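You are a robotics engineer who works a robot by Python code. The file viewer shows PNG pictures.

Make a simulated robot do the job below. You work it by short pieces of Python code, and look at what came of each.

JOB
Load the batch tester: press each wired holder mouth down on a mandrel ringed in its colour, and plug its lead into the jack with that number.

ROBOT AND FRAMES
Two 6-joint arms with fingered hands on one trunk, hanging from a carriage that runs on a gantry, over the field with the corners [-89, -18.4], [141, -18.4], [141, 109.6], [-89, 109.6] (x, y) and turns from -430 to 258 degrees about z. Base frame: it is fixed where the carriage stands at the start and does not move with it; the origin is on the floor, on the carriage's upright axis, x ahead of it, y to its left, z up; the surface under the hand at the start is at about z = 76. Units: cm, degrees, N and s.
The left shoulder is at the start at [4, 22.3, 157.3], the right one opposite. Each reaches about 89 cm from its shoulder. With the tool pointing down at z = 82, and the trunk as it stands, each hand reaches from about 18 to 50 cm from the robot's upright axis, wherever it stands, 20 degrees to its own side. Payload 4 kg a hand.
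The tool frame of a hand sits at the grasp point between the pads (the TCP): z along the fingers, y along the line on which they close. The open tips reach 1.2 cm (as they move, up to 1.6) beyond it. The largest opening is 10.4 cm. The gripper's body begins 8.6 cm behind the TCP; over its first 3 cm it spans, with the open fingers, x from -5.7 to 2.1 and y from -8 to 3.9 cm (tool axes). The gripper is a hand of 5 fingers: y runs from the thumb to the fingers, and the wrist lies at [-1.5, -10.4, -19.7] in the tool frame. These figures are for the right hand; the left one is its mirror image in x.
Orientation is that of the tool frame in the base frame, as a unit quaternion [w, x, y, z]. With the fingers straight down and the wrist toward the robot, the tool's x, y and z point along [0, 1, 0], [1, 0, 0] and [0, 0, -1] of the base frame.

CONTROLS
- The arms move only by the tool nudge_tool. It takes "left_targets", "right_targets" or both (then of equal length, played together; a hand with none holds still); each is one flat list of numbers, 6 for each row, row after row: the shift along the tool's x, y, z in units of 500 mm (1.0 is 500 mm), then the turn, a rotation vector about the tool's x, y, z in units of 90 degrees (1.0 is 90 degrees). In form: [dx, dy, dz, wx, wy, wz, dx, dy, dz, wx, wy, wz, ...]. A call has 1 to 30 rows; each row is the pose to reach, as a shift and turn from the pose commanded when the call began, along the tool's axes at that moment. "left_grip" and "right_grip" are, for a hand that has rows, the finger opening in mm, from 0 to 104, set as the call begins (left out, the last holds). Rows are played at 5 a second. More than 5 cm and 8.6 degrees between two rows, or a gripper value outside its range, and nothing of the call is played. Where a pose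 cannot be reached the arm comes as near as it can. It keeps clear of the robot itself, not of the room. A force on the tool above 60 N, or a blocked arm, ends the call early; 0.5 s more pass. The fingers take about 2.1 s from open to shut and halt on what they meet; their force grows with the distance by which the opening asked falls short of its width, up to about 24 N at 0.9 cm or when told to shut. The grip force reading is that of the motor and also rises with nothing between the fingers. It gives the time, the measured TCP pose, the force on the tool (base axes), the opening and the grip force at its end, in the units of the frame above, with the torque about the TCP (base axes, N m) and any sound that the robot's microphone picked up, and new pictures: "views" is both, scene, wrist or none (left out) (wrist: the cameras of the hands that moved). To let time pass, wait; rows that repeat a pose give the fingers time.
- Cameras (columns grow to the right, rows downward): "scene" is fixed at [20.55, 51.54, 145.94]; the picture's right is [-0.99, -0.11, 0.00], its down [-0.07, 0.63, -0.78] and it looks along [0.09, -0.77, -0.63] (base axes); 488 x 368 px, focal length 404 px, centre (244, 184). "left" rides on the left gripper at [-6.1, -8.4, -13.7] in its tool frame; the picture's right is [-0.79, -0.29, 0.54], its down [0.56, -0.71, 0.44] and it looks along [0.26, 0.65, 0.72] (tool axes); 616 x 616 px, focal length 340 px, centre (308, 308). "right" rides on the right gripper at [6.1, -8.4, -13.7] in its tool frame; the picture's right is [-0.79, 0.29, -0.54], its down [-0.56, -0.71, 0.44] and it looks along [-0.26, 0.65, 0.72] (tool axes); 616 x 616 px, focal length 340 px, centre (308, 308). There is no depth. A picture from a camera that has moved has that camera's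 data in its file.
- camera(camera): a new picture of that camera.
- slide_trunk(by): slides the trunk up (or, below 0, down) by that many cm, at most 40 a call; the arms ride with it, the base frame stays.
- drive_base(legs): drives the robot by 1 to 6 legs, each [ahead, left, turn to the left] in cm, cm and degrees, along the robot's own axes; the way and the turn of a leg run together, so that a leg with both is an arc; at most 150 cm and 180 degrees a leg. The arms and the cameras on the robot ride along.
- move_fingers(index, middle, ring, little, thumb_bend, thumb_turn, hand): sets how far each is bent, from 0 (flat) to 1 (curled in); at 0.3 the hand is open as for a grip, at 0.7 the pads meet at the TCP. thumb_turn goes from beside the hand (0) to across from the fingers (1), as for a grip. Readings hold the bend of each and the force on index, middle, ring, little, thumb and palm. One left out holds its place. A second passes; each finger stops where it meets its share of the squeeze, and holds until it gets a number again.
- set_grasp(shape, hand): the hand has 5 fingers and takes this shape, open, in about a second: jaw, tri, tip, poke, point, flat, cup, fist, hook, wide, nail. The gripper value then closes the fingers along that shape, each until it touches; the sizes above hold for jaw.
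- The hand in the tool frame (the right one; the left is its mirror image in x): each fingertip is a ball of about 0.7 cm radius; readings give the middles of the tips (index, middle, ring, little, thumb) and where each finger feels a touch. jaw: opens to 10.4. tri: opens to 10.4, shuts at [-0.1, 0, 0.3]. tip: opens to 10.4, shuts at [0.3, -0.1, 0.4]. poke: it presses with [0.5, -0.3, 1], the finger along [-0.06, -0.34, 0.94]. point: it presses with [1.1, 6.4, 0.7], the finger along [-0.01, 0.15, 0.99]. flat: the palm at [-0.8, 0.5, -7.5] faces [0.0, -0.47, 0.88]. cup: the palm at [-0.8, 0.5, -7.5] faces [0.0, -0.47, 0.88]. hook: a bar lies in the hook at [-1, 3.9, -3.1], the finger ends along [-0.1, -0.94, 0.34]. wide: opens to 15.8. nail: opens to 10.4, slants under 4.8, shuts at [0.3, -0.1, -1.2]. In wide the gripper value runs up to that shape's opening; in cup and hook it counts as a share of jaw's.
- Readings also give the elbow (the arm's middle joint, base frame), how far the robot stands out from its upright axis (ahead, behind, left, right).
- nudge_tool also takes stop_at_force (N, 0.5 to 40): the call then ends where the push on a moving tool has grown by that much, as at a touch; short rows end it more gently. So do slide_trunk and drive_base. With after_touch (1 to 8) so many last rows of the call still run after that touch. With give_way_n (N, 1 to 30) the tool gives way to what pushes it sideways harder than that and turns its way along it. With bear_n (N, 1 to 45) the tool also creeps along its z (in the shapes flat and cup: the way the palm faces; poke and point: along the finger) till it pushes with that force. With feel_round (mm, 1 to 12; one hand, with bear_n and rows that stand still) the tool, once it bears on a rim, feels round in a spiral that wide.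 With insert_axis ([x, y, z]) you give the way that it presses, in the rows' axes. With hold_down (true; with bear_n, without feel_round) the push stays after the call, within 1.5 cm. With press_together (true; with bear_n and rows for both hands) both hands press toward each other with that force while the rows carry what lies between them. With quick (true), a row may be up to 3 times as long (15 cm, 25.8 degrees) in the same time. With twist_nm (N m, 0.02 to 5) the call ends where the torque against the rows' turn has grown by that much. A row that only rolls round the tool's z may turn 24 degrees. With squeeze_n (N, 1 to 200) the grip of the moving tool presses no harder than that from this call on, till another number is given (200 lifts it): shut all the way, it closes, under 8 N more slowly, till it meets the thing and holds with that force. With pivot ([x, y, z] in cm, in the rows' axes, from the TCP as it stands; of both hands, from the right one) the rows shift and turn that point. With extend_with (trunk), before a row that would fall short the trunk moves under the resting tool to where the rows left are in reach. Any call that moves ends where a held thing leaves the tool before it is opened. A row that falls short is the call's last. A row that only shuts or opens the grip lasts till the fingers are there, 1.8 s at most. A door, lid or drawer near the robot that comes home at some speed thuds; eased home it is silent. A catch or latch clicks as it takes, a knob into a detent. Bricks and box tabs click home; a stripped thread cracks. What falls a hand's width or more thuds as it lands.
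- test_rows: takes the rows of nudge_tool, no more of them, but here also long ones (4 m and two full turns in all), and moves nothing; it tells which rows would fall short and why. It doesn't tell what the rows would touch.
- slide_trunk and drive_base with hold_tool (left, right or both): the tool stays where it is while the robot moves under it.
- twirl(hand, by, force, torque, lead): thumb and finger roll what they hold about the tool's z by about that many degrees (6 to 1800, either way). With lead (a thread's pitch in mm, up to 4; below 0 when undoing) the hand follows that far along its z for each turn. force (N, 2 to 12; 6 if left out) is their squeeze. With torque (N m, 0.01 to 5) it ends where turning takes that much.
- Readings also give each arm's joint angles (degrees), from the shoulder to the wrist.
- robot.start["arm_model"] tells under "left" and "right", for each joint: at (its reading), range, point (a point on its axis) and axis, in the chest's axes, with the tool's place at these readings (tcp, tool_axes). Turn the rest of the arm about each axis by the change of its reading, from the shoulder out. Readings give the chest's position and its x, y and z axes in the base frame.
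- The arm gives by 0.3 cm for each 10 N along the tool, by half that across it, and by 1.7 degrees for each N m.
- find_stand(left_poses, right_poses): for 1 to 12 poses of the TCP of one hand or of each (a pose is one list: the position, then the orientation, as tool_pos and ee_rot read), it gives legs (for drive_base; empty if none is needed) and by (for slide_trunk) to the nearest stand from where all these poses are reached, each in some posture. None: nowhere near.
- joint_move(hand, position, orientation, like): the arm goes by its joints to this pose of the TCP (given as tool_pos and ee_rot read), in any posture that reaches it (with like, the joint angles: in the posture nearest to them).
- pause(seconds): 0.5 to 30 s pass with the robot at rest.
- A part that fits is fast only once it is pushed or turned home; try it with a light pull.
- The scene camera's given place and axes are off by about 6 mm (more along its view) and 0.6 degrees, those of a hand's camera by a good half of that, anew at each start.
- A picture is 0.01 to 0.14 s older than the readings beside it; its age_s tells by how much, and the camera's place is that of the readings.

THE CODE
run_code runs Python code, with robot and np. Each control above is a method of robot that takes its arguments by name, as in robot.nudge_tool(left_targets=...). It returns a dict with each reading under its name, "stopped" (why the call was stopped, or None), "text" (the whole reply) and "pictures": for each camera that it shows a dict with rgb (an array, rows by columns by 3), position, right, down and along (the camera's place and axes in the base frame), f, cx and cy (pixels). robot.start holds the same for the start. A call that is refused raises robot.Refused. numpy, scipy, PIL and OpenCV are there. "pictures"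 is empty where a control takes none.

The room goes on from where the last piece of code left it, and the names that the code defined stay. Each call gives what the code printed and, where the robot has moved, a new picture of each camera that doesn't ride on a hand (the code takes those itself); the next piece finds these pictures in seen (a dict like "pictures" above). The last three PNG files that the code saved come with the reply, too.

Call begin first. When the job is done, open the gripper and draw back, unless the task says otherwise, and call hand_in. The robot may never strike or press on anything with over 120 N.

Request:
begin()

```text
The code runs in /workdir/runs/start0.
time_s: 0.0
left_tool_pos: [62.2, -2.03, 99.81]
left_ee_rot: [0.0, 0.707, 0.708, 0.0]
left_force: [-0.2, 0.1, 0.2]
left_torque: [0.01, -0.01, 0.0]
left_gripper_width: 10.37
left_grasp_force: 0.0
left_shape: jaw
left_bend: [0.3, 0.3, 0.3, 0.3, 0.3, 0.98]
left_finger forces: [0.0, 0.0, 0.0, 0.0, 0.0, 0.1]
left_fingertips: [[-1.06, 5.8, 0.27], [0.99, 5.92, 0.4], [3.12, 5.82, -0.03], [5.54, 5.54, -1.79], [-0.06, -5.96, 0.25]]
left_joint angles: [35.2, -16.3, 0.0, 37.7, 153.6, 38.8, -159.4]
left_elbow: [25.43, 12.66, 132.06]
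right_tool_pos: [38.9, -50.8, 110.24]
right_ee_rot: [0.0, 0.706, 0.708, -0.001]
right_force: [0.5, 0.8, 0.2]
right_torque: [0.0, 0.01, 0.0]
right_gripper_width: 10.36
right_grasp_force: 0.0
right_shape: jaw
right_bend: [0.3, 0.3, 0.3, 0.3, 0.3, 0.98]
right_finger forces: [0.1, 0.1, 0.1, 0.1, 0.0, 0.0]
right_fingertips: [[1.07, 5.84, 0.29], [-1.06, 5.91, 0.41], [-3.1, 5.94, -0.06], [-5.45, 5.54, -1.85], [-0.04, -5.87, 0.24]]
right_joint angles: [-28.9, 59.0, 0.0, 106.7, 37.0, -35.6, 25.1]
right_elbow: [-2.0, -51.85, 140.4]
trunk travel left (down, up): [-74.6, 5.4]
robot x, y, heading: [0.29, 0.02, -0.2]
stands out: [69.8, 9.4, 29.2, 59.3]
chest position: [0.13, 0.01, 157.33]
chest axes: [[1.0, 0.0, 0.0], [0.0, 1.0, 0.0], [0.0, 0.0, 1.0]]
at 0 s; pictures: scene
```

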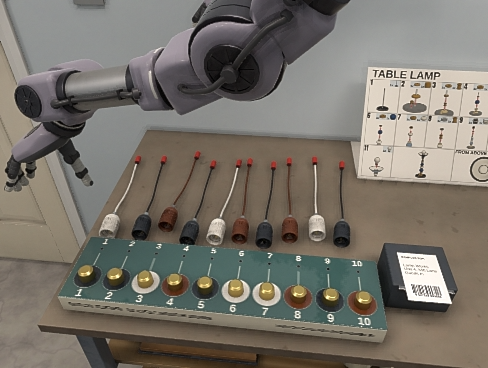

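```python
import numpy as np, cv2, os
from PIL import Image
print(robot.start.keys())
print(robot.start['arm_model'])
def save(p,name,scale=1,crop=None):
    im=Image.fromarray(np.asarray(p['rgb']).astype(np.uint8))
    if crop: im=im.crop(crop)
    if scale!=1: im=im.resize((int(im.width*scale),int(im.height*scale)),Image.LANCZOS)
    im.save(name)
r=robot.camera(camera='scene'); S=r['pictures']['scene']; print({k:v for k,v in S.items() if k!='rgb'})
save(S,'scene.png',3,(30,120,488,368))
r=robot.camera(camera='left'); L=r['pictures']['left']; save(L,'left.png');print({k:v for k,v in L.items() if k!='rgb'})
r=robot.camera(camera='right'); R_=r['pictures']['right']; save(R_,'right.png');print({k:v for k,v in R_.items() if k!='rgb'})
print(r.keys())
```

```text
dict_keys(['stopped', 'text', 'time_s', 'left_tool_pos', 'left_ee_rot', 'left_force', 'left_torque', 'left_gripper_width', 'left_grasp_force', 'left_shape', 'left_bend', 'left_finger forces', 'left_fingertips', 'left_joint angles', 'left_elbow', 'right_tool_pos', 'right_ee_rot', 'right_force', 'right_torque', 'right_gripper_width', 'right_grasp_force', 'right_shape', 'right_bend', 'right_finger forces', 'right_fingertips', 'right_joint angles', 'right_elbow', 'trunk travel left (down, up)', 'robot x, y, heading', 'stands out', 'chest position', 'chest axes', 'pictures', 'arm_model'])
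{'left': {'at': [35.2, -16.26, 0.0, 37.72, 153.56, 38.84, -159.38], 'range': [[-66.0, 170.0], [-23.0, 147.0], [0.0, 0.0], [2.0, 144.0], [-164.0, 164.0], [-115.0, 115.0], [-172.0, 172.0]], 'point': [[4.0, 15.24, 0.0], [4.0, 22.3, 0.0], [9.71, 19.41, -8.1], [25.52, 12.66, -25.25], [33.85, 9.96, -30.73], [51.78, -0.55, -37.69], [55.09, -0.56, -42.08]], 'axis': [[0.0, -1.0, 0.0], [0.8172, 0.0, 0.5764], [0.0, 0.0, 0.0], [-0.1614, -0.96, 0.2288], [-0.9376, 0.2215, 0.268], [0.2816, 0.9358, 0.2119], [-0.6025, 0.0006, 0.7982]], 'slides': [False, False, False, False, False, False, False], 'tcp': [62.24, -2.06, -57.4], 'tool_axes': [[0.0007, 1.0, -0.0002], [1.0, -0.0007, 0.0008], [0.0008, -0.0002, -1.0]]}, 'right': {'at': [-28.89, 58.97, 0.0, 106.74, 37.0, -35.56, 25.11], 'range': [[-66.0, 170.0], [-23.0, 147.0], [0.0, 0.0], [2.0, 144.0], [-164.0, 164.0], [-115.0, 115.0], [-172.0, 172.0]], 'point': [[4.0, -15.23, 0.0], [4.0, -22.3, 0.0], [1.43, -31.15, -4.66], [-1.92, -51.79, -16.99], [7.12, -51.83, -22.01], [28.35, -52.31, -27.4], [31.66, -52.31, -31.79]], 'axis': [[0.0, -1.0, 0.0], [-0.8755, 0.0, 0.4832], [0.0, 0.0, 0.0], [0.414, -0.5156, 0.7502], [0.9102, 0.2467, -0.3327], [0.3388, -0.9055, 0.2553], [0.6018, 0.0, -0.7986]], 'slides': [False, False, False, False, False, False, False], 'tcp': [38.8, -50.81, -47.13], 'tool_axes': [[0.0, 1.0, 0.0001], [1.0, 0.0, 0.0], [0.0, 0.0001, -1.0]]}}
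{'position': array([ 20.55,  51.54, 145.94]), 'right': array([-0.9937, -0.112 ,  0.    ]), 'down': array([-0.0706,  0.6263, -0.7764]), 'along': array([ 0.0869, -0.7715, -0.6302]), 'f': 403.5, 'cx': 244.0, 'cy': 184.0, 'age_s': 0.11}
{'position': array([ 53.79,  -8.19, 113.44]), 'right': array([-0.2887, -0.7882, -0.5435]), 'down': array([-0.7046,  0.5592, -0.4368]), 'along': array([ 0.6483,  0.2568, -0.7169]), 'f': 340.0, 'cx': 308.0, 'cy': 308.0, 'age_s': 0.025}
{'position': array([ 30.48, -44.59, 123.96]), 'right': array([ 0.2889, -0.7891,  0.5421]), 'down': array([-0.7066, -0.5579, -0.4353]), 'along': array([ 0.6459, -0.2573, -0.7187]), 'f': 340.0, 'cx': 308.0, 'cy': 308.0, 'age_s': 0.043}
dict_keys(['stopped', 'text', 'taken', 'pictures'])
at 0 s; pictures: scene.png, left.png, right.png
```

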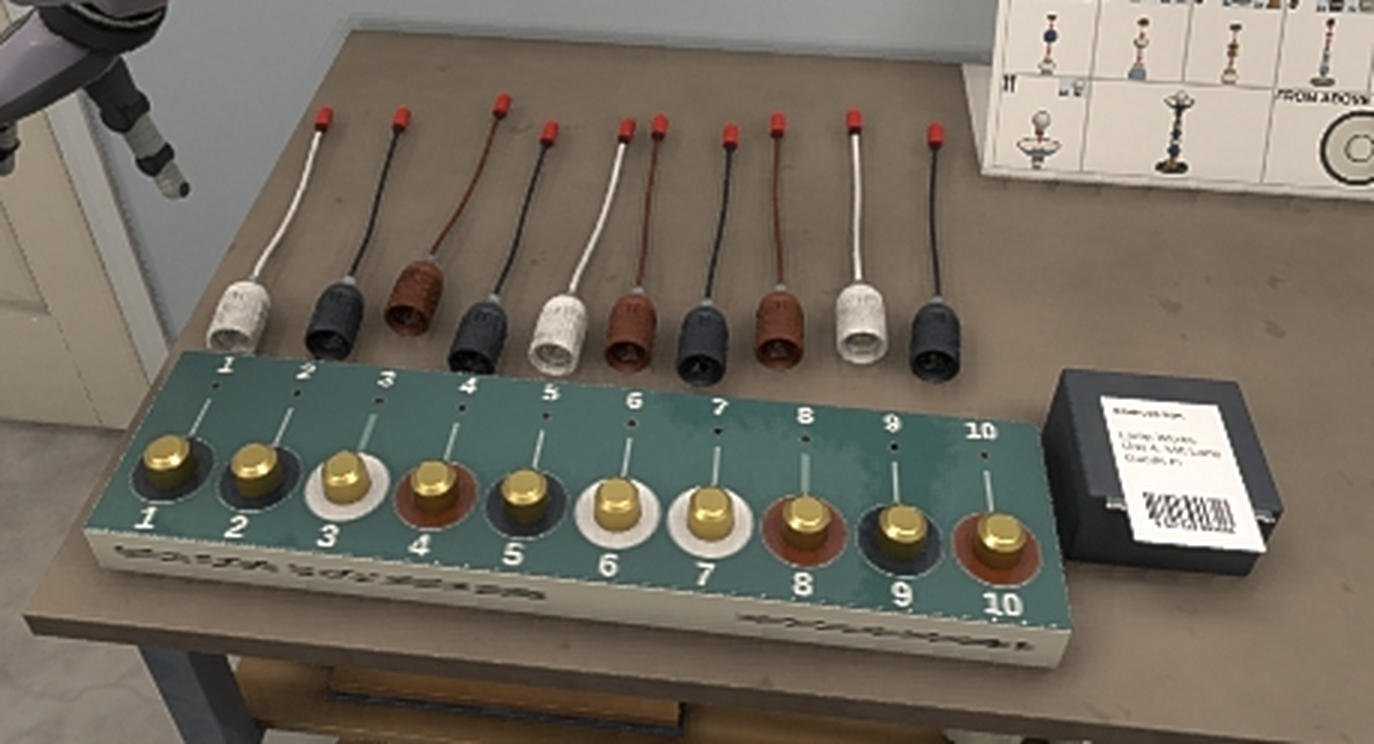

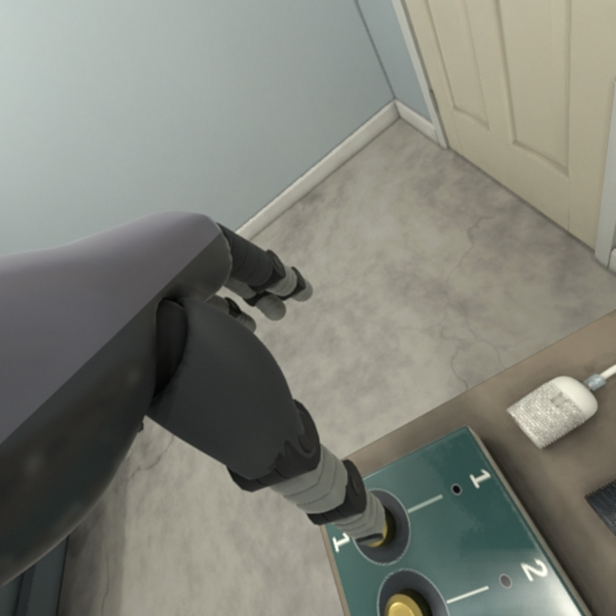

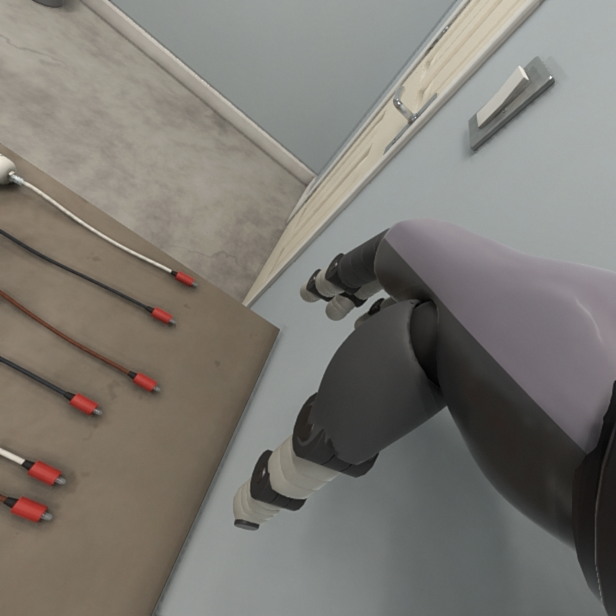

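```python
from scipy.spatial.transform import Rotation as Rot
np.set_printoptions(precision=2,suppress=True,linewidth=150)
def ray(p,u,v):
    d=np.array(p['along'])+np.array(p['right'])*(u-p['cx'])/p['f']+np.array(p['down'])*(v-p['cy'])/p['f']
    return np.array(p['position'],float),d/np.linalg.norm(d)
def onz(p,u,v,z):
    o,d=ray(p,u,v); return o+d*(z-o[2])/d[2]
def proj(p,X):
    d=np.array(X,float)-np.array(p['position']); z=d@np.array(p['along'])
    return np.array([p['cx']+p['f']*(d@np.array(p['right']))/z,p['cy']+p['f']*(d@np.array(p['down']))/z])
def tri(obs):
    A=np.zeros((3,3));b=np.zeros(3)
    for p,u,v in obs:
        o,d=ray(p,u,v);M=np.eye(3)-np.outer(d,d);A+=M;b+=M@o
    X=np.linalg.solve(A,b)
    return X,[np.round(proj(p,X)-[u,v],1) for p,u,v in obs]
def sc(x,y): return (30+x/3-0.33,120+y/3-0.33)
print('jack1',tri([(S,*sc(217,386)),(L,456,489)]))
print('jack2',tri([(S,*sc(297,393)),(L,505,581)]))
print('corner',tri([(S,*sc(183,351)),(L,468,426)]))
print('plug1',tri([(S,*sc(324,118)),(R_,184,279)]))
print('plug5',tri([(S,*sc(626,130)),(R_,46,474)]))
print('tablecorner',tri([(S,*sc(352,31)),(R_,280,329)]))
for nm,pt in dict(m1=(167,452),m10=(998,530),j10=(984,455),c1=(85,528),c2=(1070,631),c3=(1040,424)).items():
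    print(nm,onz(S,*sc(*pt),80),onz(S,*sc(*pt),83))
for pt in [(238,315),(334,317),(414,297),(478,335),(558,332),(631,330),(702,345),(780,328),(861,322),(935,342)]:
    print(onz(S,*sc(*pt),78))
for pt in [(324,118),(401,119),(502,105),(549,133),(626,130),(660,126),(731,136),(778,125),(853,122),(936,134)]:
    print(onz(S,*sc(*pt),76.6))
for pt in [(25,617),(1374,710),(1065,372),(1240,382),(1280,510),(985,172),(963,65)]:
    print(onz(S,*sc(*pt),76))
```

```text
jack1 (array([57.44, -2.62, 81.24]), [array([-1.9,  0.2]), array([4.5, 3.8])])
jack2 (array([51.51, -2.55, 81.25]), [array([-1.7,  0.4]), array([5.3, 4.7])])
corner (array([61.3 , -5.97, 80.89]), [array([-1.2,  0. ]), array([2.7, 2.1])])
plug1 (array([ 62.21, -40.46,  77.4 ]), [array([-0.2, -0.1]), array([-0.3,  0.3])])
plug5 (array([ 32.96, -41.9 ,  77.27]), [array([-0.8, -0.1]), array([-1.6,  2.4])])
tablecorner (array([ 65.11, -58.21,  76.33]), [array([-0.5, -0.4]), array([-0.6,  0.9])])
m1 [58.85  2.4  80.  ] [57.11  4.63 83.  ]
m10 [ 3.08  2.46 80.  ] [ 3.88  4.69 83.  ]
j10 [ 3.34 -3.6  80.  ] [ 4.12 -1.09 83.  ]
c1 [61.55  8.89 80.  ] [59.68 10.83 83.  ]
c2 [-0.38  9.25 80.  ] [ 0.57 11.17 83.  ]
c3 [-0.84 -6.8  80.  ] [ 0.13 -4.15 83.  ]
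[ 60.08 -12.8   78.  ]
[ 52.46 -13.43  78.  ]
[ 46.76 -16.36  78.  ]
[ 40.71 -12.77  78.  ]
[ 34.58 -13.79  78.  ]
[ 28.95 -14.64  78.  ]
[ 23.31 -13.66  78.  ]
[ 17.38 -16.17  78.  ]
[ 11.06 -17.54  78.  ]
[  5.43 -15.99  78.  ]
[ 62.62 -41.47  76.6 ]
[ 55.04 -42.15  76.6 ]
[ 45.66 -45.62  76.6 ]
[ 40.18 -41.48  76.6 ]
[ 32.84 -42.81  76.6 ]
[ 29.62 -43.84  76.6 ]
[ 22.65 -42.97  76.6 ]
[ 18.19 -45.29  76.6 ]
[ 10.9  -46.62  76.6 ]
[  2.97 -45.52  76.6 ]
[64.7  13.17 76.  ]
[-18.96   9.97  76.  ]
[ -4.79 -15.86  76.  ]
[-18.   -16.31  76.  ]
[-17.59  -4.38  76.  ]
[ -1.3  -40.77  76.  ]
[ -0.93 -59.13  76.  ]
at 0 s; pictures: none, as the robot has not moved
```

```python
import time
ST=dict(robot.start)
def upd(r):
    for k,v in r.items():
        if k not in('pictures',): ST[k]=v
    return r
def q2R(q): return Rot.from_quat([q[1],q[2],q[3],q[0]]).as_matrix()
def R2q(R):
    q=Rot.from_matrix(R).as_quat(); return [float(q[3]),float(q[0]),float(q[1]),float(q[2])]
def pose(h): return np.array(ST[h+'_tool_pos'],float),q2R(ST[h+'_ee_rot'])
def rv(ax,deg):
    ax=np.array(ax,float); return Rot.from_rotvec(ax/np.linalg.norm(ax)*np.radians(deg)).as_matrix()
X_,Y_,Z_=np.eye(3)
R0=np.array([[0,1,0],[1,0,0],[0,0,-1.]]).T
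def row(p0,Ra,p,R):
    return list(Ra.T@(p-p0)/50)+list(Rot.from_matrix(Ra.T@R).as_rotvec()/(np.pi/2))
def interp(p0,Ra,p1,Rb,n):
    w=Rot.from_matrix(Ra.T@Rb).as_rotvec()
    return [(p0+(p1-p0)*t,Ra@Rot.from_rotvec(w*t).as_matrix()) for t in np.arange(1,n+1)/n]
def nsteps(p0,Ra,p1,Rb,step,ang):
    return max(1,int(np.ceil(np.linalg.norm(p1-p0)/step)),int(np.ceil(np.degrees(Rot.from_matrix(Ra.T@Rb).magnitude())/ang)))
def brief(r,hs=('left','right')):
    s=f"t={r.get('time_s')} stop={r.get('stopped')}"
    for h in hs:
        s+=f"\n  {h}: p={ST[h+'_tool_pos']} F={ST[h+'_force']} T={ST[h+'_torque']} w={ST[h+'_gripper_width']} gf={ST[h+'_grasp_force']} ff={ST[h+'_finger forces']} j={ST[h+'_joint angles']}"
    print(s)
def play(paths,verbose=True,**kw):
    # paths: dict hand-> list of (p,R) absolute
    a={}
    for h,pl in paths.items():
        p0,Ra=pose(h)
        a[h+'_targets']=[float(x) for p,R in pl for x in row(p0,Ra,p,R)]
    r=upd(robot.nudge_tool(**a,**kw))
    if verbose: brief(r,tuple(paths))
    return r
def mv(h,p=None,R=None,step=3,ang=7,hold=0,grip=None,verbose=True,**kw):
    p0,Ra=pose(h)
    p=p0 if p is None else np.array(p,float); R=Ra if R is None else R
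    n=nsteps(p0,Ra,p,R,step,ang)
    pl=interp(p0,Ra,p,R,n)+[(p,R)]*hold
    if grip is not None: kw[h+'_grip']=grip
    while pl:
        r=play({h:pl[:30]},verbose=verbose,**kw); pl=pl[30:]
        if r['stopped']: break
    return r
def test(h,poses):
    p0,Ra=pose(h)
    r=robot.test_rows(**{h+'_targets':[float(x) for p,R in poses for x in row(p0,Ra,np.array(p,float),R)]})
    print(r['text']); return r
def cam(c,name=None,**k):
    p=robot.camera(camera=c)['pictures'][c]
    if name: save(p,name,**k)
    return p
r=test('left',[((45,10,100),R0),((30,10,100),R0)])
r=test('right',[((38,-30,105),R0),((30,-20,100),R0)])
```

```text
left hand would fall short: row 1, 2 (row 1: the arm would meet the robot's body; short by 19.8 cm and 0.0 degrees; no clear posture reaches the last pose from here; it does with the tool turned by [-11.0, -11.0, 0.0] degrees about the base axes; with extend_with the robot looks for a place from which the rows are in reach)
left fingertips at the last pose, as now bent (base frame): [[35.9, 8.9, 99.8], [36.0, 11.0, 99.7], [36.0, 13.1, 100.1], [35.6, 15.5, 101.9], [24.2, 10.0, 99.9]]
right hand would fall short: row 2 (row 2: the arm would meet the robot's body; short by 3.5 cm and 0.0 degrees; no clear posture reaches the last pose from here; it does with the tool turned by [11.0, 11.0, 0.0] degrees about the base axes; with extend_with the robot looks for a place from which the rows are in reach)
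right fingertips at the last pose, as now bent (base frame): [[35.8, -18.9, 99.7], [35.9, -21.0, 99.6], [35.9, -23.1, 100.0], [35.5, -25.5, 101.8], [24.1, -20.0, 99.8]]
at 0 s; pictures: scene
```

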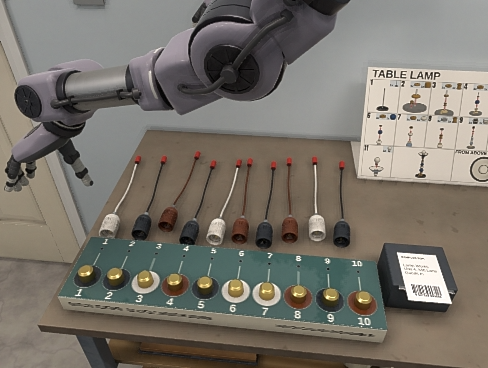

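```python
from scipy.optimize import least_squares
AM=robot.start['arm_model']
def fk(h,q,pts=False):
    m=AM[h]; R=np.eye(3); t=np.zeros(3); P=[]
    for i in range(7):
        a=np.array(m['axis'][i]); c=np.array(m['point'][i])
        P.append(R@c+t)
        if i==2: continue
        Ri=Rot.from_rotvec(a/np.linalg.norm(a)*np.radians(q[i]-m['at'][i])).as_matrix()
        t=R@(c-Ri@c)+t; R=R@Ri
    p=R@np.array(m['tcp'])+t; Rt=R@np.array(m['tool_axes']).T
    return (p,Rt,np.array(P)) if pts else (p,Rt)
IDX=[0,1,3,4,5,6]
def ik(h,p,R,q0):
    # p,R in chest frame
    rg=np.array(AM[h]['range'])[IDX]
    def full(x):
        q=np.zeros(7);q[IDX]=x;return q
    def f(x):
        pp,RR=fk(h,full(x)); return np.r_[pp-p,Rot.from_matrix(RR@R.T).as_rotvec()*30]
    s=least_squares(f,np.clip(np.array(q0,float)[IDX],rg[:,0]+.1,rg[:,1]-.1),bounds=(rg[:,0],rg[:,1]),max_nfev=60)
    return full(s.x),np.linalg.norm(s.fun)
def chest():
    return np.array(ST['chest position'],float),np.array(ST['chest axes'],float).T
def ikw(h,p,R,q0,c=None,hd=None):
    if c is None: c,Rc=chest()
    else: c=np.array(c,float);Rc=rv(Z_,hd)
    q,e=ik(h,Rc.T@(np.array(p)-c),Rc.T@R,q0)
    P=fk(h,q,True)[2]@Rc.T+c
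    return q,e,P
for h in('left','right'):
    p,R=pose(h)
    for q0 in ([0,30,0,90,0,-30,0],[0,30,0,90,150,30,-150],[0,30,0,90,-150,30,150]):
        q,e,P=ikw(h,p,R,q0); print(h,q,round(e,2),P[3],P[5])
for x in(30,40,50):
  for y in (0,10,20,30):
    q,e,P=ikw('left',(x,y,100),R0,[0,30,0,90,0,-30,0]); print(x,y,q,round(e,2),P[3])
```

```text
left [ 45.29 -23.     0.     2.   -65.25 -25.42  66.6 ] 0.6 [ 28.77   8.86 137.2 ] [ 52.26  -0.75 119.2 ]
left [  34.79  -16.3     0.     38.2   153.43   38.97 -159.33] 0.0 [ 25.46  12.65 131.93] [ 51.75  -0.55 119.53]
left [  47.64   -9.34    0.      2.   -164.     10.85  166.44] 7.09 [ 31.27  16.72 136.69] [ 52.93   5.77 116.63]
right [-29.    59.16   0.   106.83  37.07 -35.56  25.08] 0.0 [ -1.78 -51.84 140.44] [ 28.48 -52.3  129.99]
right [-66.   120.27   0.   105.9  152.56  24.87 -34.06] 0.54 [ 21.21 -52.01 161.62] [ 28.29 -52.4  130.49]
right [ -26.4    68.32    0.     86.74 -104.55   25.67  172.  ] 0.21 [  1.19 -54.27 144.6 ] [ 28.52 -52.51 129.92]
30 0 [-24.89 -23.     0.   100.87   4.29 -40.85 -21.25] 12.42 [ -6.46   8.86 127.32]
30 10 [-28.21 -23.     0.   108.22  -6.21 -43.22 -15.37] 5.22 [ -8.17   8.86 127.98]
30 20 [-30.07 -16.33   0.   113.4   -8.78 -45.82  -8.95] 0.0 [ -9.8   12.63 127.23]
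30 30 [-31.19   6.79   0.   113.74   3.54 -45.46   3.84] 0.0 [-10.98  26.37 126.53]
40 0 [ -6.76 -23.     0.    85.2   -9.48 -43.32  -6.88] 10.33 [  3.41   8.86 125.52]
40 10 [-12.   -23.     0.    95.35 -16.69 -46.47  -5.26] 3.19 [  0.51   8.86 125.71]
40 20 [-13.75 -13.19   0.   101.88 -10.72 -50.87  -3.46] 0.0 [ -0.89  14.46 124.06]
40 30 [-14.28   5.49   0.   102.93   4.39 -51.59   1.57] 0.0 [ -1.38  25.6  123.38]
50 0 [ 11.22 -23.     0.    62.41 -24.12 -39.68  10.38] 6.98 [ 13.26   8.86 126.85]
50 10 [  3.24 -23.     0.    78.77 -26.71 -46.04   6.02] 0.09 [  8.94   8.86 125.87]
50 20 [  2.62 -10.23   0.    85.43 -10.85 -51.12   1.05] 0.0 [  8.7   16.19 123.64]
50 30 [  2.65   4.25   0.    86.54   4.45 -52.19  -0.32] 0.0 [  8.75  24.86 123.19]
at 0 s; pictures: none, as the robot has not moved
```

```python
r=mv('right',(38,-28,110),R0)
r=upd(robot.slide_trunk(by=5)); brief(r)
try:
    r=upd(robot.joint_move(hand='left',position=[45,25,112],orientation=R2q(R0),like=[0,0,0,100,0,-50,0])); brief(r); print(r['text'])
except robot.Refused as e: print('refused',e)
R1=cam('right','right.png'); L1=cam('left','left.png')
```

```text
t=2.1 stop=None
  right: p=[37.89, -28.04, 110.0] F=[0.1, 0.7, 0.1] T=[-0.01, -0.02, 0.01] w=10.38 gf=0.0 ff=[0.0, 0.1, 0.0, 0.0, 0.0, 0.0] j=[-16.9, 2.7, 0.0, 123.8, 1.6, -69.8, 1.6]
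t=3.3 stop=None
  left: p=[62.22, -2.13, 104.96] F=[0.7, -0.2, 0.7] T=[-0.01, -0.01, 0.04] w=10.37 gf=0.1 ff=[0.1, 0.1, 0.0, 0.0, 0.1, 0.0] j=[35.1, -16.3, 0.0, 37.8, 153.5, 38.9, -159.4]
  right: p=[37.95, -28.08, 115.0] F=[-0.3, 0.4, 0.0] T=[0.01, -0.04, 0.0] w=10.38 gf=0.1 ff=[0.0, 0.0, 0.0, 0.0, 0.0, 0.1] j=[-16.9, 2.9, 0.0, 123.6, 1.8, -69.7, 1.8]
t=7.2 stop=None
  left: p=[45.08, 25.07, 112.1] F=[0.0, -0.1, -1.0] T=[-0.03, -0.01, 0.01] w=10.39 gf=0.0 ff=[0.1, 0.0, 0.1, 0.0, 0.0, 0.1] j=[-5.2, -4.1, 0.0, 108.3, -3.3, -66.0, -1.4]
  right: p=[37.97, -28.1, 115.04] F=[0.7, 1.0, -0.2] T=[-0.02, 0.0, 0.02] w=10.38 gf=0.1 ff=[0.1, 0.0, 0.0, 0.1, 0.0, 0.0] j=[-16.8, 3.0, 0.0, 123.8, 1.9, -69.9, 1.8]
time_s: 7.2
left_tool_pos: [45.08, 25.07, 112.1]
left_ee_rot: [0.001, 0.707, 0.708, 0.0]
left_force: [0.0, -0.1, -1.0]
left_torque: [-0.03, -0.01, 0.01]
left_gripper_width: 10.39
left_grasp_force: 0.0
left_shape: jaw
left_bend: [0.3, 0.3, 0.3, 0.3, 0.3, 0.98]
left_finger forces: [0.1, 0.0, 0.1, 0.0, 0.0, 0.1]
left_fingertips: [[-1.06, 5.8, 0.27], [0.99, 5.92, 0.4], [3.12, 5.82, -0.03], [5.54, 5.54, -1.79], [-0.06, -5.96, 0.25]]
left_joint angles: [-5.2, -4.1, 0.0, 108.3, -3.3, -66.0, -1.4]
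left_elbow: [3.99, 19.95, 127.96]
right_tool_pos: [37.97, -28.1, 115.04]
right_ee_rot: [0.0, 0.706, 0.708, -0.001]
right_force: [0.7, 1.0, -0.2]
right_torque: [-0.02, 0.0, 0.02]
right_gripper_width: 10.38
right_grasp_force: 0.1
right_shape: jaw
right_bend: [0.3, 0.3, 0.3, 0.3, 0.3, 0.98]
right_finger forces: [0.1, 0.0, 0.0, 0.1, 0.0, 0.0]
right_fingertips: [[1.07, 5.84, 0.29], [-1.06, 5.91, 0.41], [-3.1, 5.94, -0.06], [-5.45, 5.54, -1.85], [-0.04, -5.87, 0.24]]
right_joint angles: [-16.8, 3.0, 0.0, 123.8, 1.9, -69.9, 1.8]
right_elbow: [-2.78, -24.04, 128.37]
trunk travel left (down, up): [-79.6, 0.4]
robot x, y, heading: [0.29, 0.02, -0.2]
stands out: [52.6, 9.4, 31.3, 34.3]
chest position: [-0.04, 0.03, 162.15]
chest axes: [[1.0, 0.0, 0.0001], [0.0, 1.0, 0.0], [-0.0001, 0.0, 1.0]]
at 7 s; pictures: scene, right.png, left.png
```

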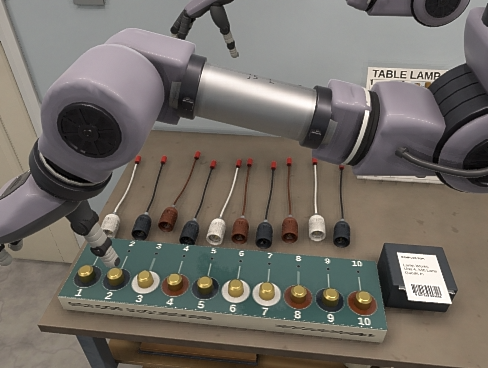

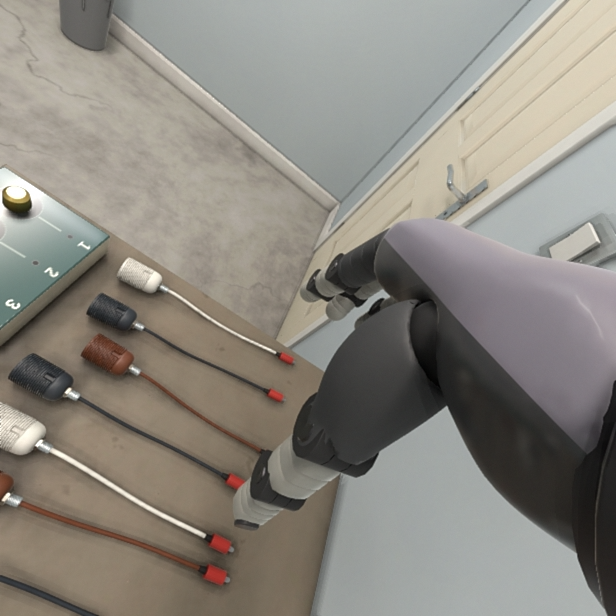

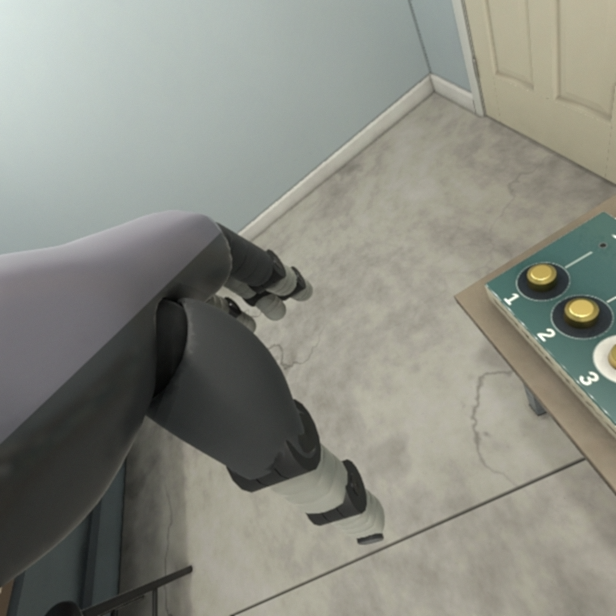

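```python
o,d=ray(S,370,67); print(o+d*(-1.3-o[0])/d[0])
r=upd(robot.drive_base(legs=[[0,-12,0]])); brief(r); print(ST['robot x, y, heading'])
r=mv('left',(48,4,102),R0)
r=mv('right',(48,-29,100),R0)
R2=cam('right','right.png'); L2=cam('left','left.png')
```

```text
[ -1.3  -54.85 102.32]
t=8.7 stop=None
  left: p=[45.13, 12.96, 111.94] F=[0.0, 0.5, -0.2] T=[-0.01, 0.02, 0.03] w=10.39 gf=0.0 ff=[0.0, 0.0, 0.0, 0.0, 0.0, 0.0] j=[-5.2, -4.2, 0.0, 108.2, -3.3, -65.9, -1.5]
  right: p=[38.02, -40.1, 115.05] F=[0.1, 0.3, 0.5] T=[0.02, 0.0, 0.02] w=10.38 gf=0.1 ff=[0.0, 0.1, 0.0, 0.0, 0.0, 0.1] j=[-16.8, 3.0, 0.0, 123.8, 1.9, -69.9, 1.8]
[-0.09, -12.16, -0.1]
t=9.7 stop=None
  left: p=[46.77, 8.07, 106.46] F=[-0.3, 0.5, -0.2] T=[-0.04, 0.0, 0.0] w=10.39 gf=0.1 ff=[0.0, 0.0, 0.0, 0.0, 0.0, 0.0] j=[-2.8, -11.5, 0.0, 94.4, -10.8, -54.5, -1.2]
t=11.5 stop=None
  right: p=[45.75, -31.42, 103.39] F=[-0.4, -0.1, 0.3] T=[0.02, 0.0, 0.0] w=10.38 gf=0.1 ff=[0.0, 0.0, 0.1, 0.0, 0.0, 0.0] j=[-3.8, -11.6, 0.0, 89.4, -11.7, -48.6, 0.2]
at 12 s; pictures: scene, right.png, left.png
```

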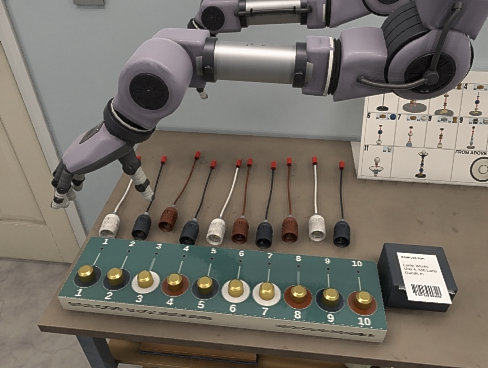

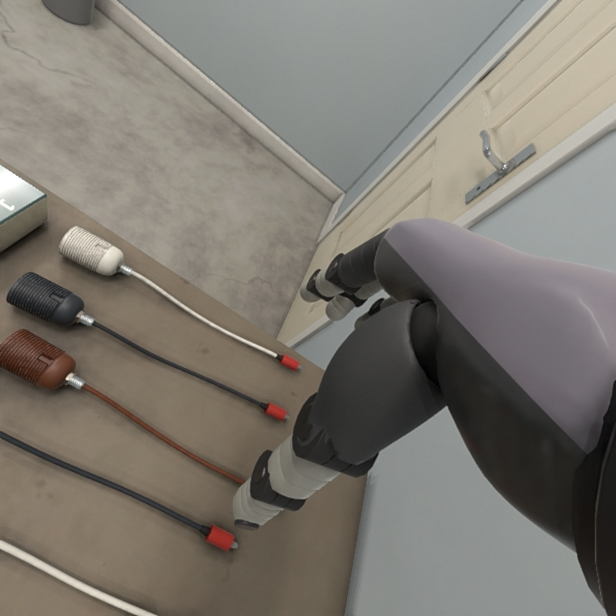

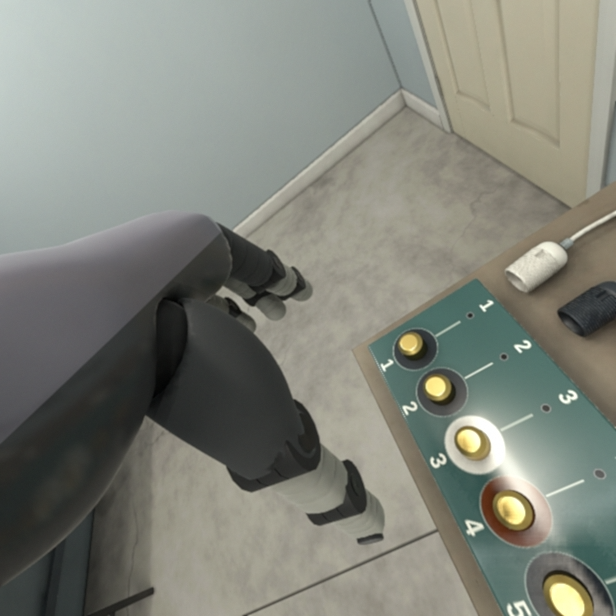

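```python
print(r['text'])
print([k for k in r.keys()])
```

```text
time_s: 11.5
left_tool_pos: [46.74, 8.03, 106.48]
left_ee_rot: [0.001, 0.707, 0.707, 0.0]
left_force: [0.2, 0.4, -0.6]
left_torque: [-0.01, 0.0, 0.03]
left_gripper_width: 10.39
left_grasp_force: 0.1
left_shape: jaw
left_bend: [0.3, 0.3, 0.3, 0.3, 0.3, 0.98]
left_finger forces: [0.0, 0.0, 0.0, 0.0, 0.1, 0.1]
left_fingertips: [[-1.06, 5.8, 0.27], [0.99, 5.92, 0.4], [3.12, 5.82, -0.03], [5.54, 5.54, -1.79], [-0.06, -5.96, 0.25]]
left_joint angles: [-2.9, -11.6, 0.0, 94.5, -10.8, -54.5, -1.2]
left_elbow: [5.14, 3.29, 128.63]
right_tool_pos: [45.75, -31.42, 103.39]
right_ee_rot: [0.0, 0.706, 0.708, -0.001]
right_force: [-0.4, -0.1, 0.3]
right_torque: [0.02, 0.0, 0.0]
right_gripper_width: 10.38
right_grasp_force: 0.1
right_shape: jaw
right_bend: [0.3, 0.3, 0.3, 0.3, 0.3, 0.98]
right_finger forces: [0.0, 0.0, 0.1, 0.0, 0.0, 0.0]
right_fingertips: [[1.07, 5.84, 0.29], [-1.06, 5.91, 0.41], [-3.1, 5.94, -0.06], [-5.45, 5.54, -1.85], [-0.04, -5.87, 0.24]]
right_joint angles: [-3.8, -11.6, 0.0, 89.4, -11.7, -48.6, 0.2]
right_elbow: [4.62, -27.55, 128.47]
right hand out of reach, approached as far as the arm can: row 7 (row 7: the arm would meet the robot's body; short by 2.1 cm and 0.0 degrees)
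right joints allow a turn about the tool's z of: [0.0, -180.0]
trunk travel left (down, up): [-79.6, 0.4]
robot x, y, heading: [-0.09, -12.2, -0.1]
stands out: [54.3, 9.4, 28.8, 28.9]
chest position: [-0.04, -11.98, 162.41]
chest axes: [[1.0, -0.0001, 0.0], [0.0001, 1.0, 0.0], [0.0, 0.0, 1.0]]
['stopped', 'text', 'time_s', 'left_tool_pos', 'left_ee_rot', 'left_force', 'left_torque', 'left_gripper_width', 'left_grasp_force', 'left_shape', 'left_bend', 'left_finger forces', 'left_fingertips', 'left_joint angles', 'left_elbow', 'right_tool_pos', 'right_ee_rot', 'right_force', 'right_torque', 'right_gripper_width', 'right_grasp_force', 'right_shape', 'right_bend', 'right_finger forces', 'right_fingertips', 'right_joint angles', 'right_elbow', 'right hand out of reach, approached as far as the arm can', "right joints allow a turn about the tool's z of", 'trunk travel left (down, up)', 'robot x, y, heading', 'stands out', 'chest position', 'chest axes', 'pictures']
at 12 s; pictures: none, as the robot has not moved
```

```python
def brief(r,hs=('left','right')):
    s=f"t={r.get('time_s')} stop={r.get('stopped')}"
    for h in hs:
        s+=f"\n  {h}: p={ST[h+'_tool_pos']} F={ST[h+'_force']} T={ST[h+'_torque']} w={ST[h+'_gripper_width']} gf={ST[h+'_grasp_force']} ff={ST[h+'_finger forces']} j={ST[h+'_joint angles']}"
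    for k,v in r.items():
        if k not in robot.start and 'joints allow' not in k: s+=f"\n  !! {k}: {v}"
    print(s)
SUR=[]
def snap(c):
    p=cam(c); p['tool']=pose(c) if c!='scene' else None; p['c']=c; return p
r=upd(robot.slide_trunk(by=-11)); brief(r)
r=upd(robot.drive_base(legs=[[8,0,0]]))
SUR.append((snap('left'),snap('right')))
for i in range(4):
    r=upd(robot.drive_base(legs=[[-12,0,0]])); print(ST['robot x, y, heading'],r['stopped'])
    SUR.append((snap('left'),snap('right')))
def mosaic(ps,name,cols=3,scale=1):
    ims=[np.asarray(p['rgb'] if isinstance(p,dict) else p).astype(np.uint8) for p in ps]
    while len(ims)%cols: ims.append(np.zeros_like(ims[0]))
    m=np.vstack([np.hstack(ims[i:i+cols]) for i in range(0,len(ims),cols)])
    im=Image.fromarray(m)
    if scale!=1: im=im.resize((int(im.width*scale),int(im.height*scale)),Image.LANCZOS)
    im.save(name)
mosaic([s[0] for s in SUR],'left.png'); mosaic([s[1] for s in SUR],'right.png')
```

```text
t=13.4 stop=None
  left: p=[46.61, 7.9, 95.51] F=[0.1, 0.4, -0.7] T=[-0.01, -0.01, -0.02] w=10.39 gf=0.0 ff=[0.1, 0.0, 0.0, 0.1, 0.0, 0.0] j=[-2.8, -11.4, 0.0, 93.9, -10.7, -54.0, -1.1]
  right: p=[45.66, -31.51, 92.43] F=[-0.5, -0.6, 0.3] T=[-0.02, -0.02, -0.03] w=10.38 gf=0.0 ff=[0.0, 0.0, 0.1, 0.0, 0.0, 0.1] j=[-3.8, -11.5, 0.0, 88.8, -11.7, -48.0, 0.3]
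[-3.8, -12.09, 0.1] None
[-15.73, -11.95, 0.1] None
[-27.59, -11.96, 0.2] None
[-39.63, -11.91, 0.0] None
at 21 s; pictures: scene, left.png, right.png
```

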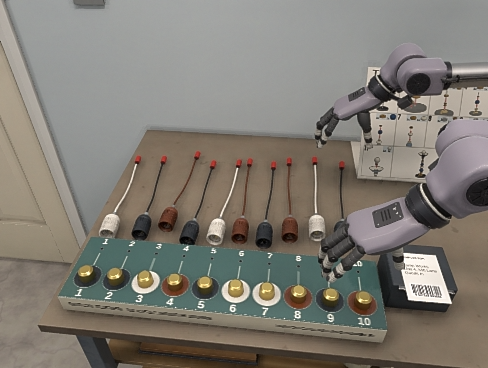

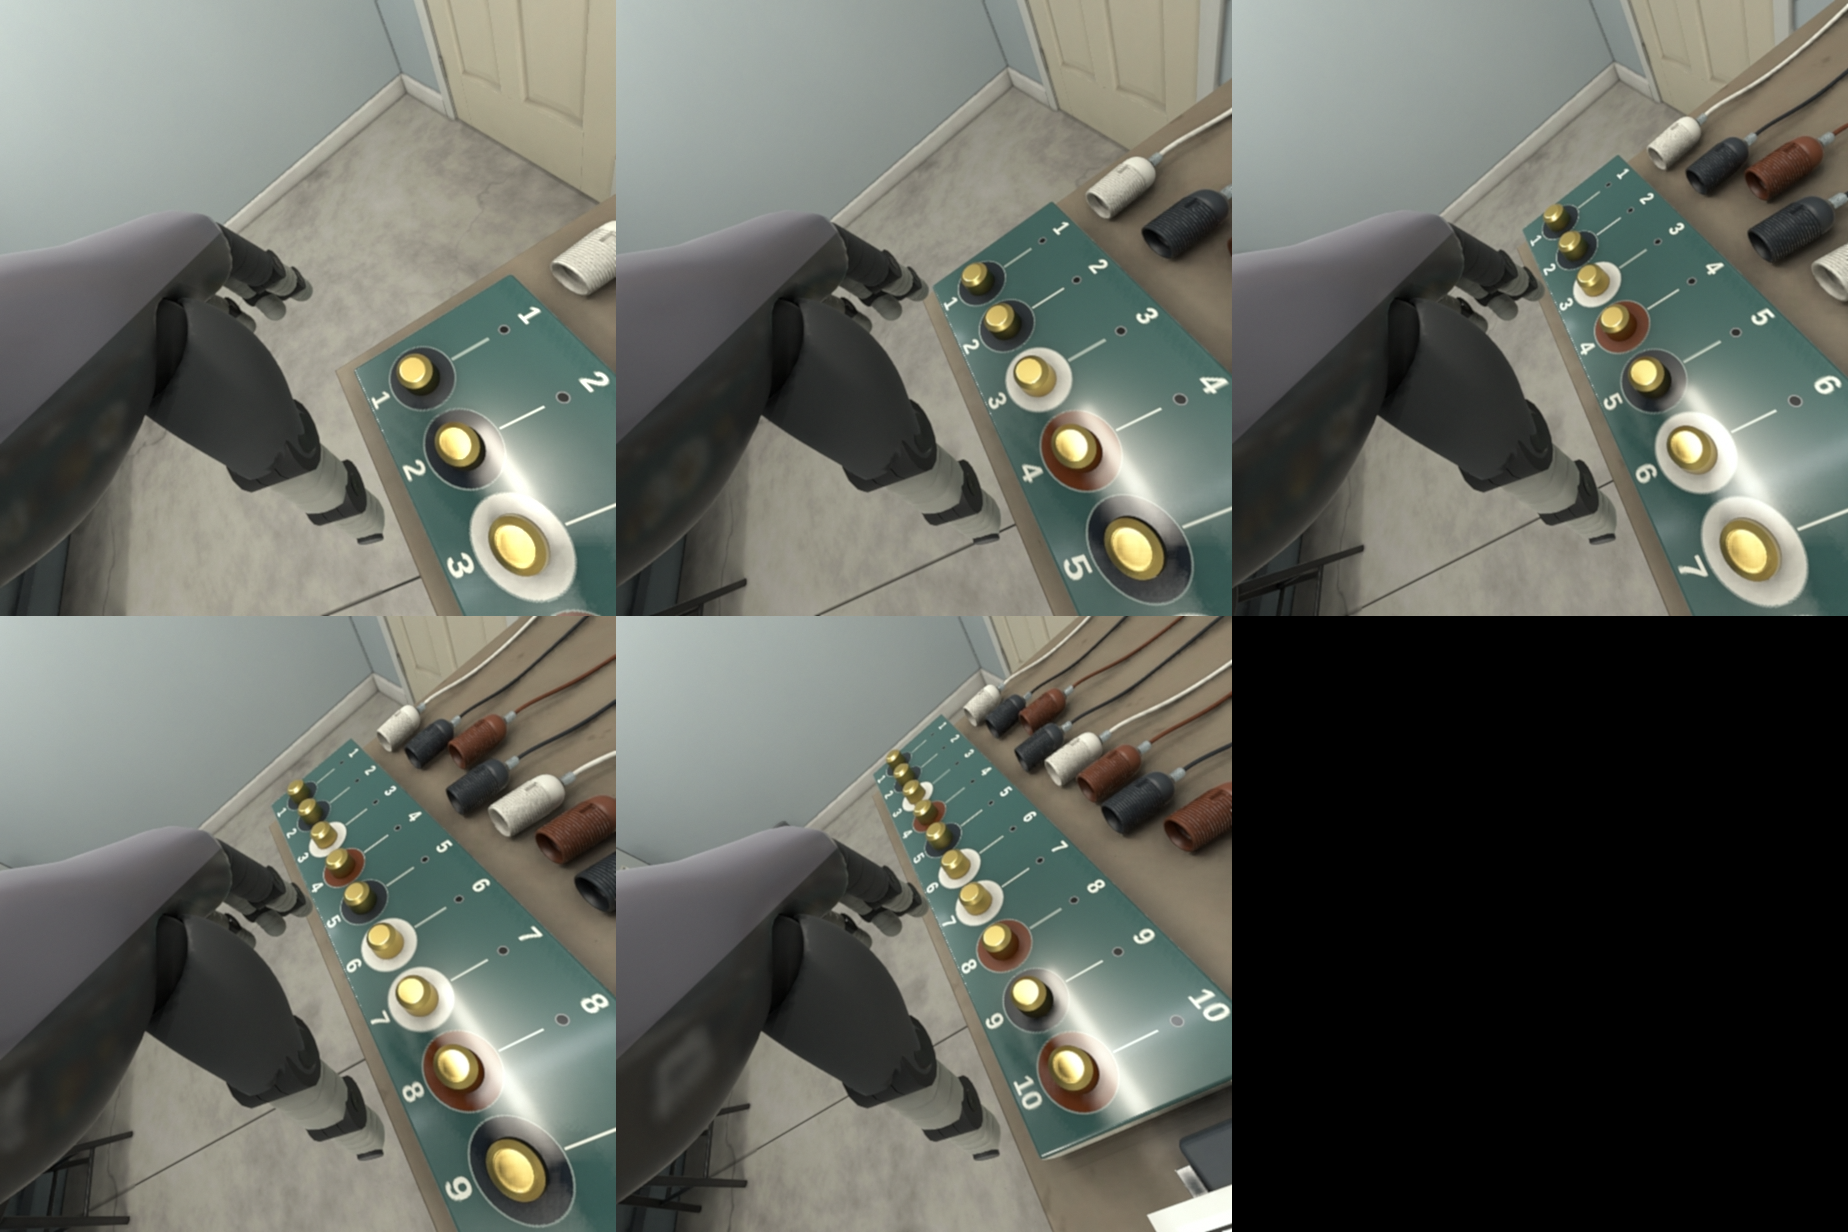

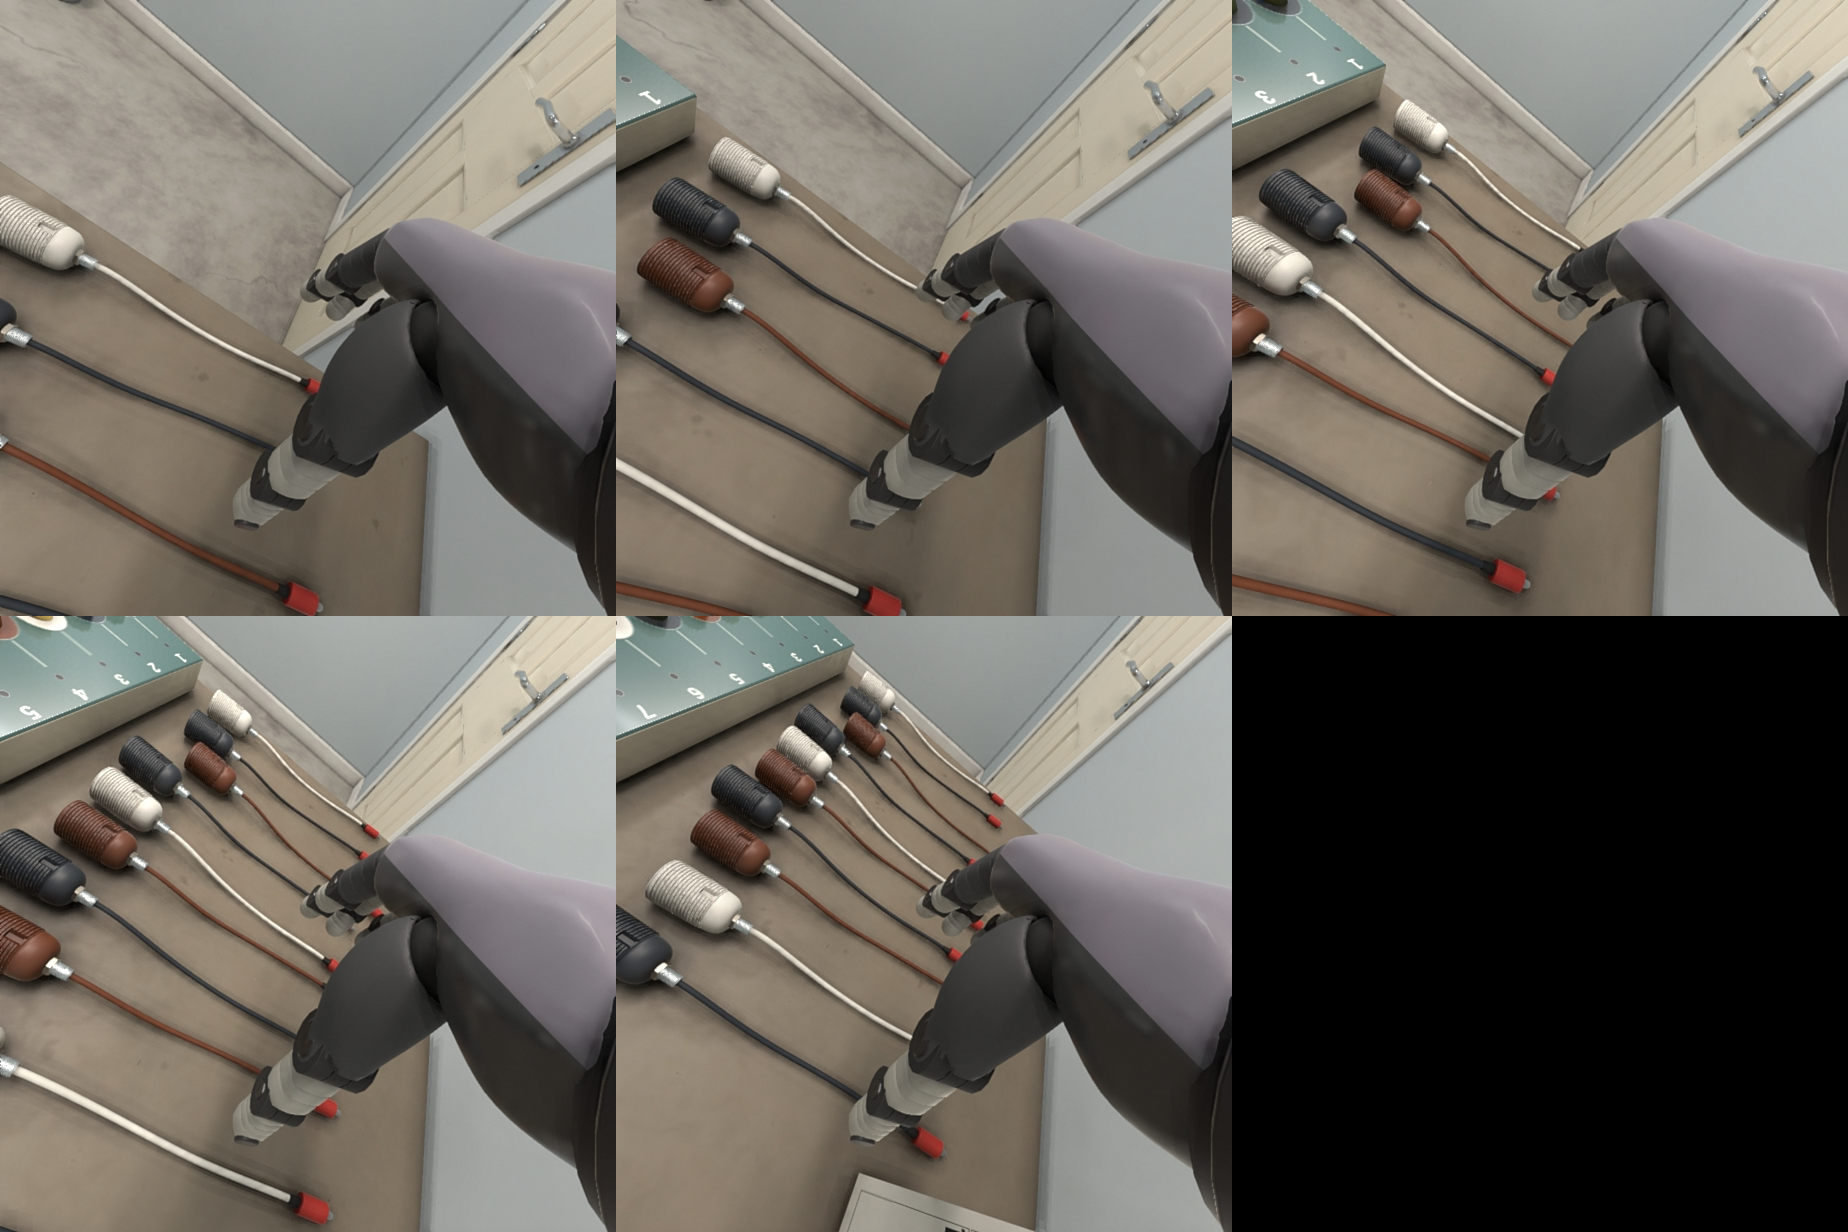

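```python
def projN(p,X):
    d=np.asarray(X,float)-np.array(p['position']); z=d@np.array(p['along'])
    return np.stack([p['cx']+p['f']*(d@np.array(p['right']))/z,p['cy']+p['f']*(d@np.array(p['down']))/z],-1)
PIXOFF=-0.5
def ortho(p,z,x0,x1,y0,y1,s=20,grid=True):
    xs=np.arange(x0,x1,1/s); ys=np.arange(y1,y0,-1/s)
    XX,YY=np.meshgrid(xs,ys); uv=projN(p,np.stack([XX,YY,np.full_like(XX,z)],-1)).astype(np.float32)+PIXOFF
    im=cv2.remap(np.asarray(p['rgb']).astype(np.uint8),uv[...,0],uv[...,1],cv2.INTER_CUBIC)
    if grid:
        for x in range(int(np.ceil(x0)),int(x1)+1):
            u=int(round((x-x0)*s)); cv2.line(im,(u,0),(u,6 if x%5 else 12),(0,255,255),1)
            if x%5==0: cv2.putText(im,str(x),(u+2,24),0,0.45,(0,255,255),1)
        for y in range(int(np.ceil(y0)),int(y1)+1):
            v=int(round((y1-y)*s)); cv2.line(im,(0,v),(6 if y%5 else 12,v),(0,255,255),1)
            if y%5==0: cv2.putText(im,str(y),(14,v+4),0,0.45,(0,255,255),1)
    return im
# rough jack pixels
print(tri([(SUR[0][0],504,329),(SUR[1][0],1042-616,240),(SUR[2][0],1608-1232,185),(L2,470,315),(L,456,489)]))
print(tri([(SUR[2][0],1794-1232,401),(SUR[3][0],459,899-616),(SUR[4][0],1011-616,827-616)]))
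print(tri([(SUR[3][0],562,1019-616),(SUR[4][0],1074-616,900-616)]))
print(onz(SUR[4][0],1177-616,1021-616,80.5))
Image.fromarray(np.vstack([ortho(SUR[1][0],80.5,30,66,-8,12,30),ortho(SUR[4][0],80.5,-2,34,-8,12,30)])).save('o1.png')
Image.fromarray(np.hstack([ortho(SUR[1][1],78,40,66,-48,-5,25),ortho(SUR[4][1],78,0,30,-48,-5,25)])).save('o2.png')
```

```text
(array([57.78, -2.48, 81.27]), [array([ 0.2, -0.5]), array([-0.5,  0.8]), array([-0.3, -0.2]), array([ 0.3, -0. ]), array([ 0.3, -0.1])])
(array([27.74, -2.26, 81.47]), [array([1.6, 0.4]), array([-1.7, -0.9]), array([0.5, 0.6])])
(array([15.8 , -2.26, 81.14]), [array([-0.2,  0. ]), array([ 0.1, -0.1])])
[ 3.88 -2.2  80.5 ]
at 21 s; pictures: o1.png, o2.png
```

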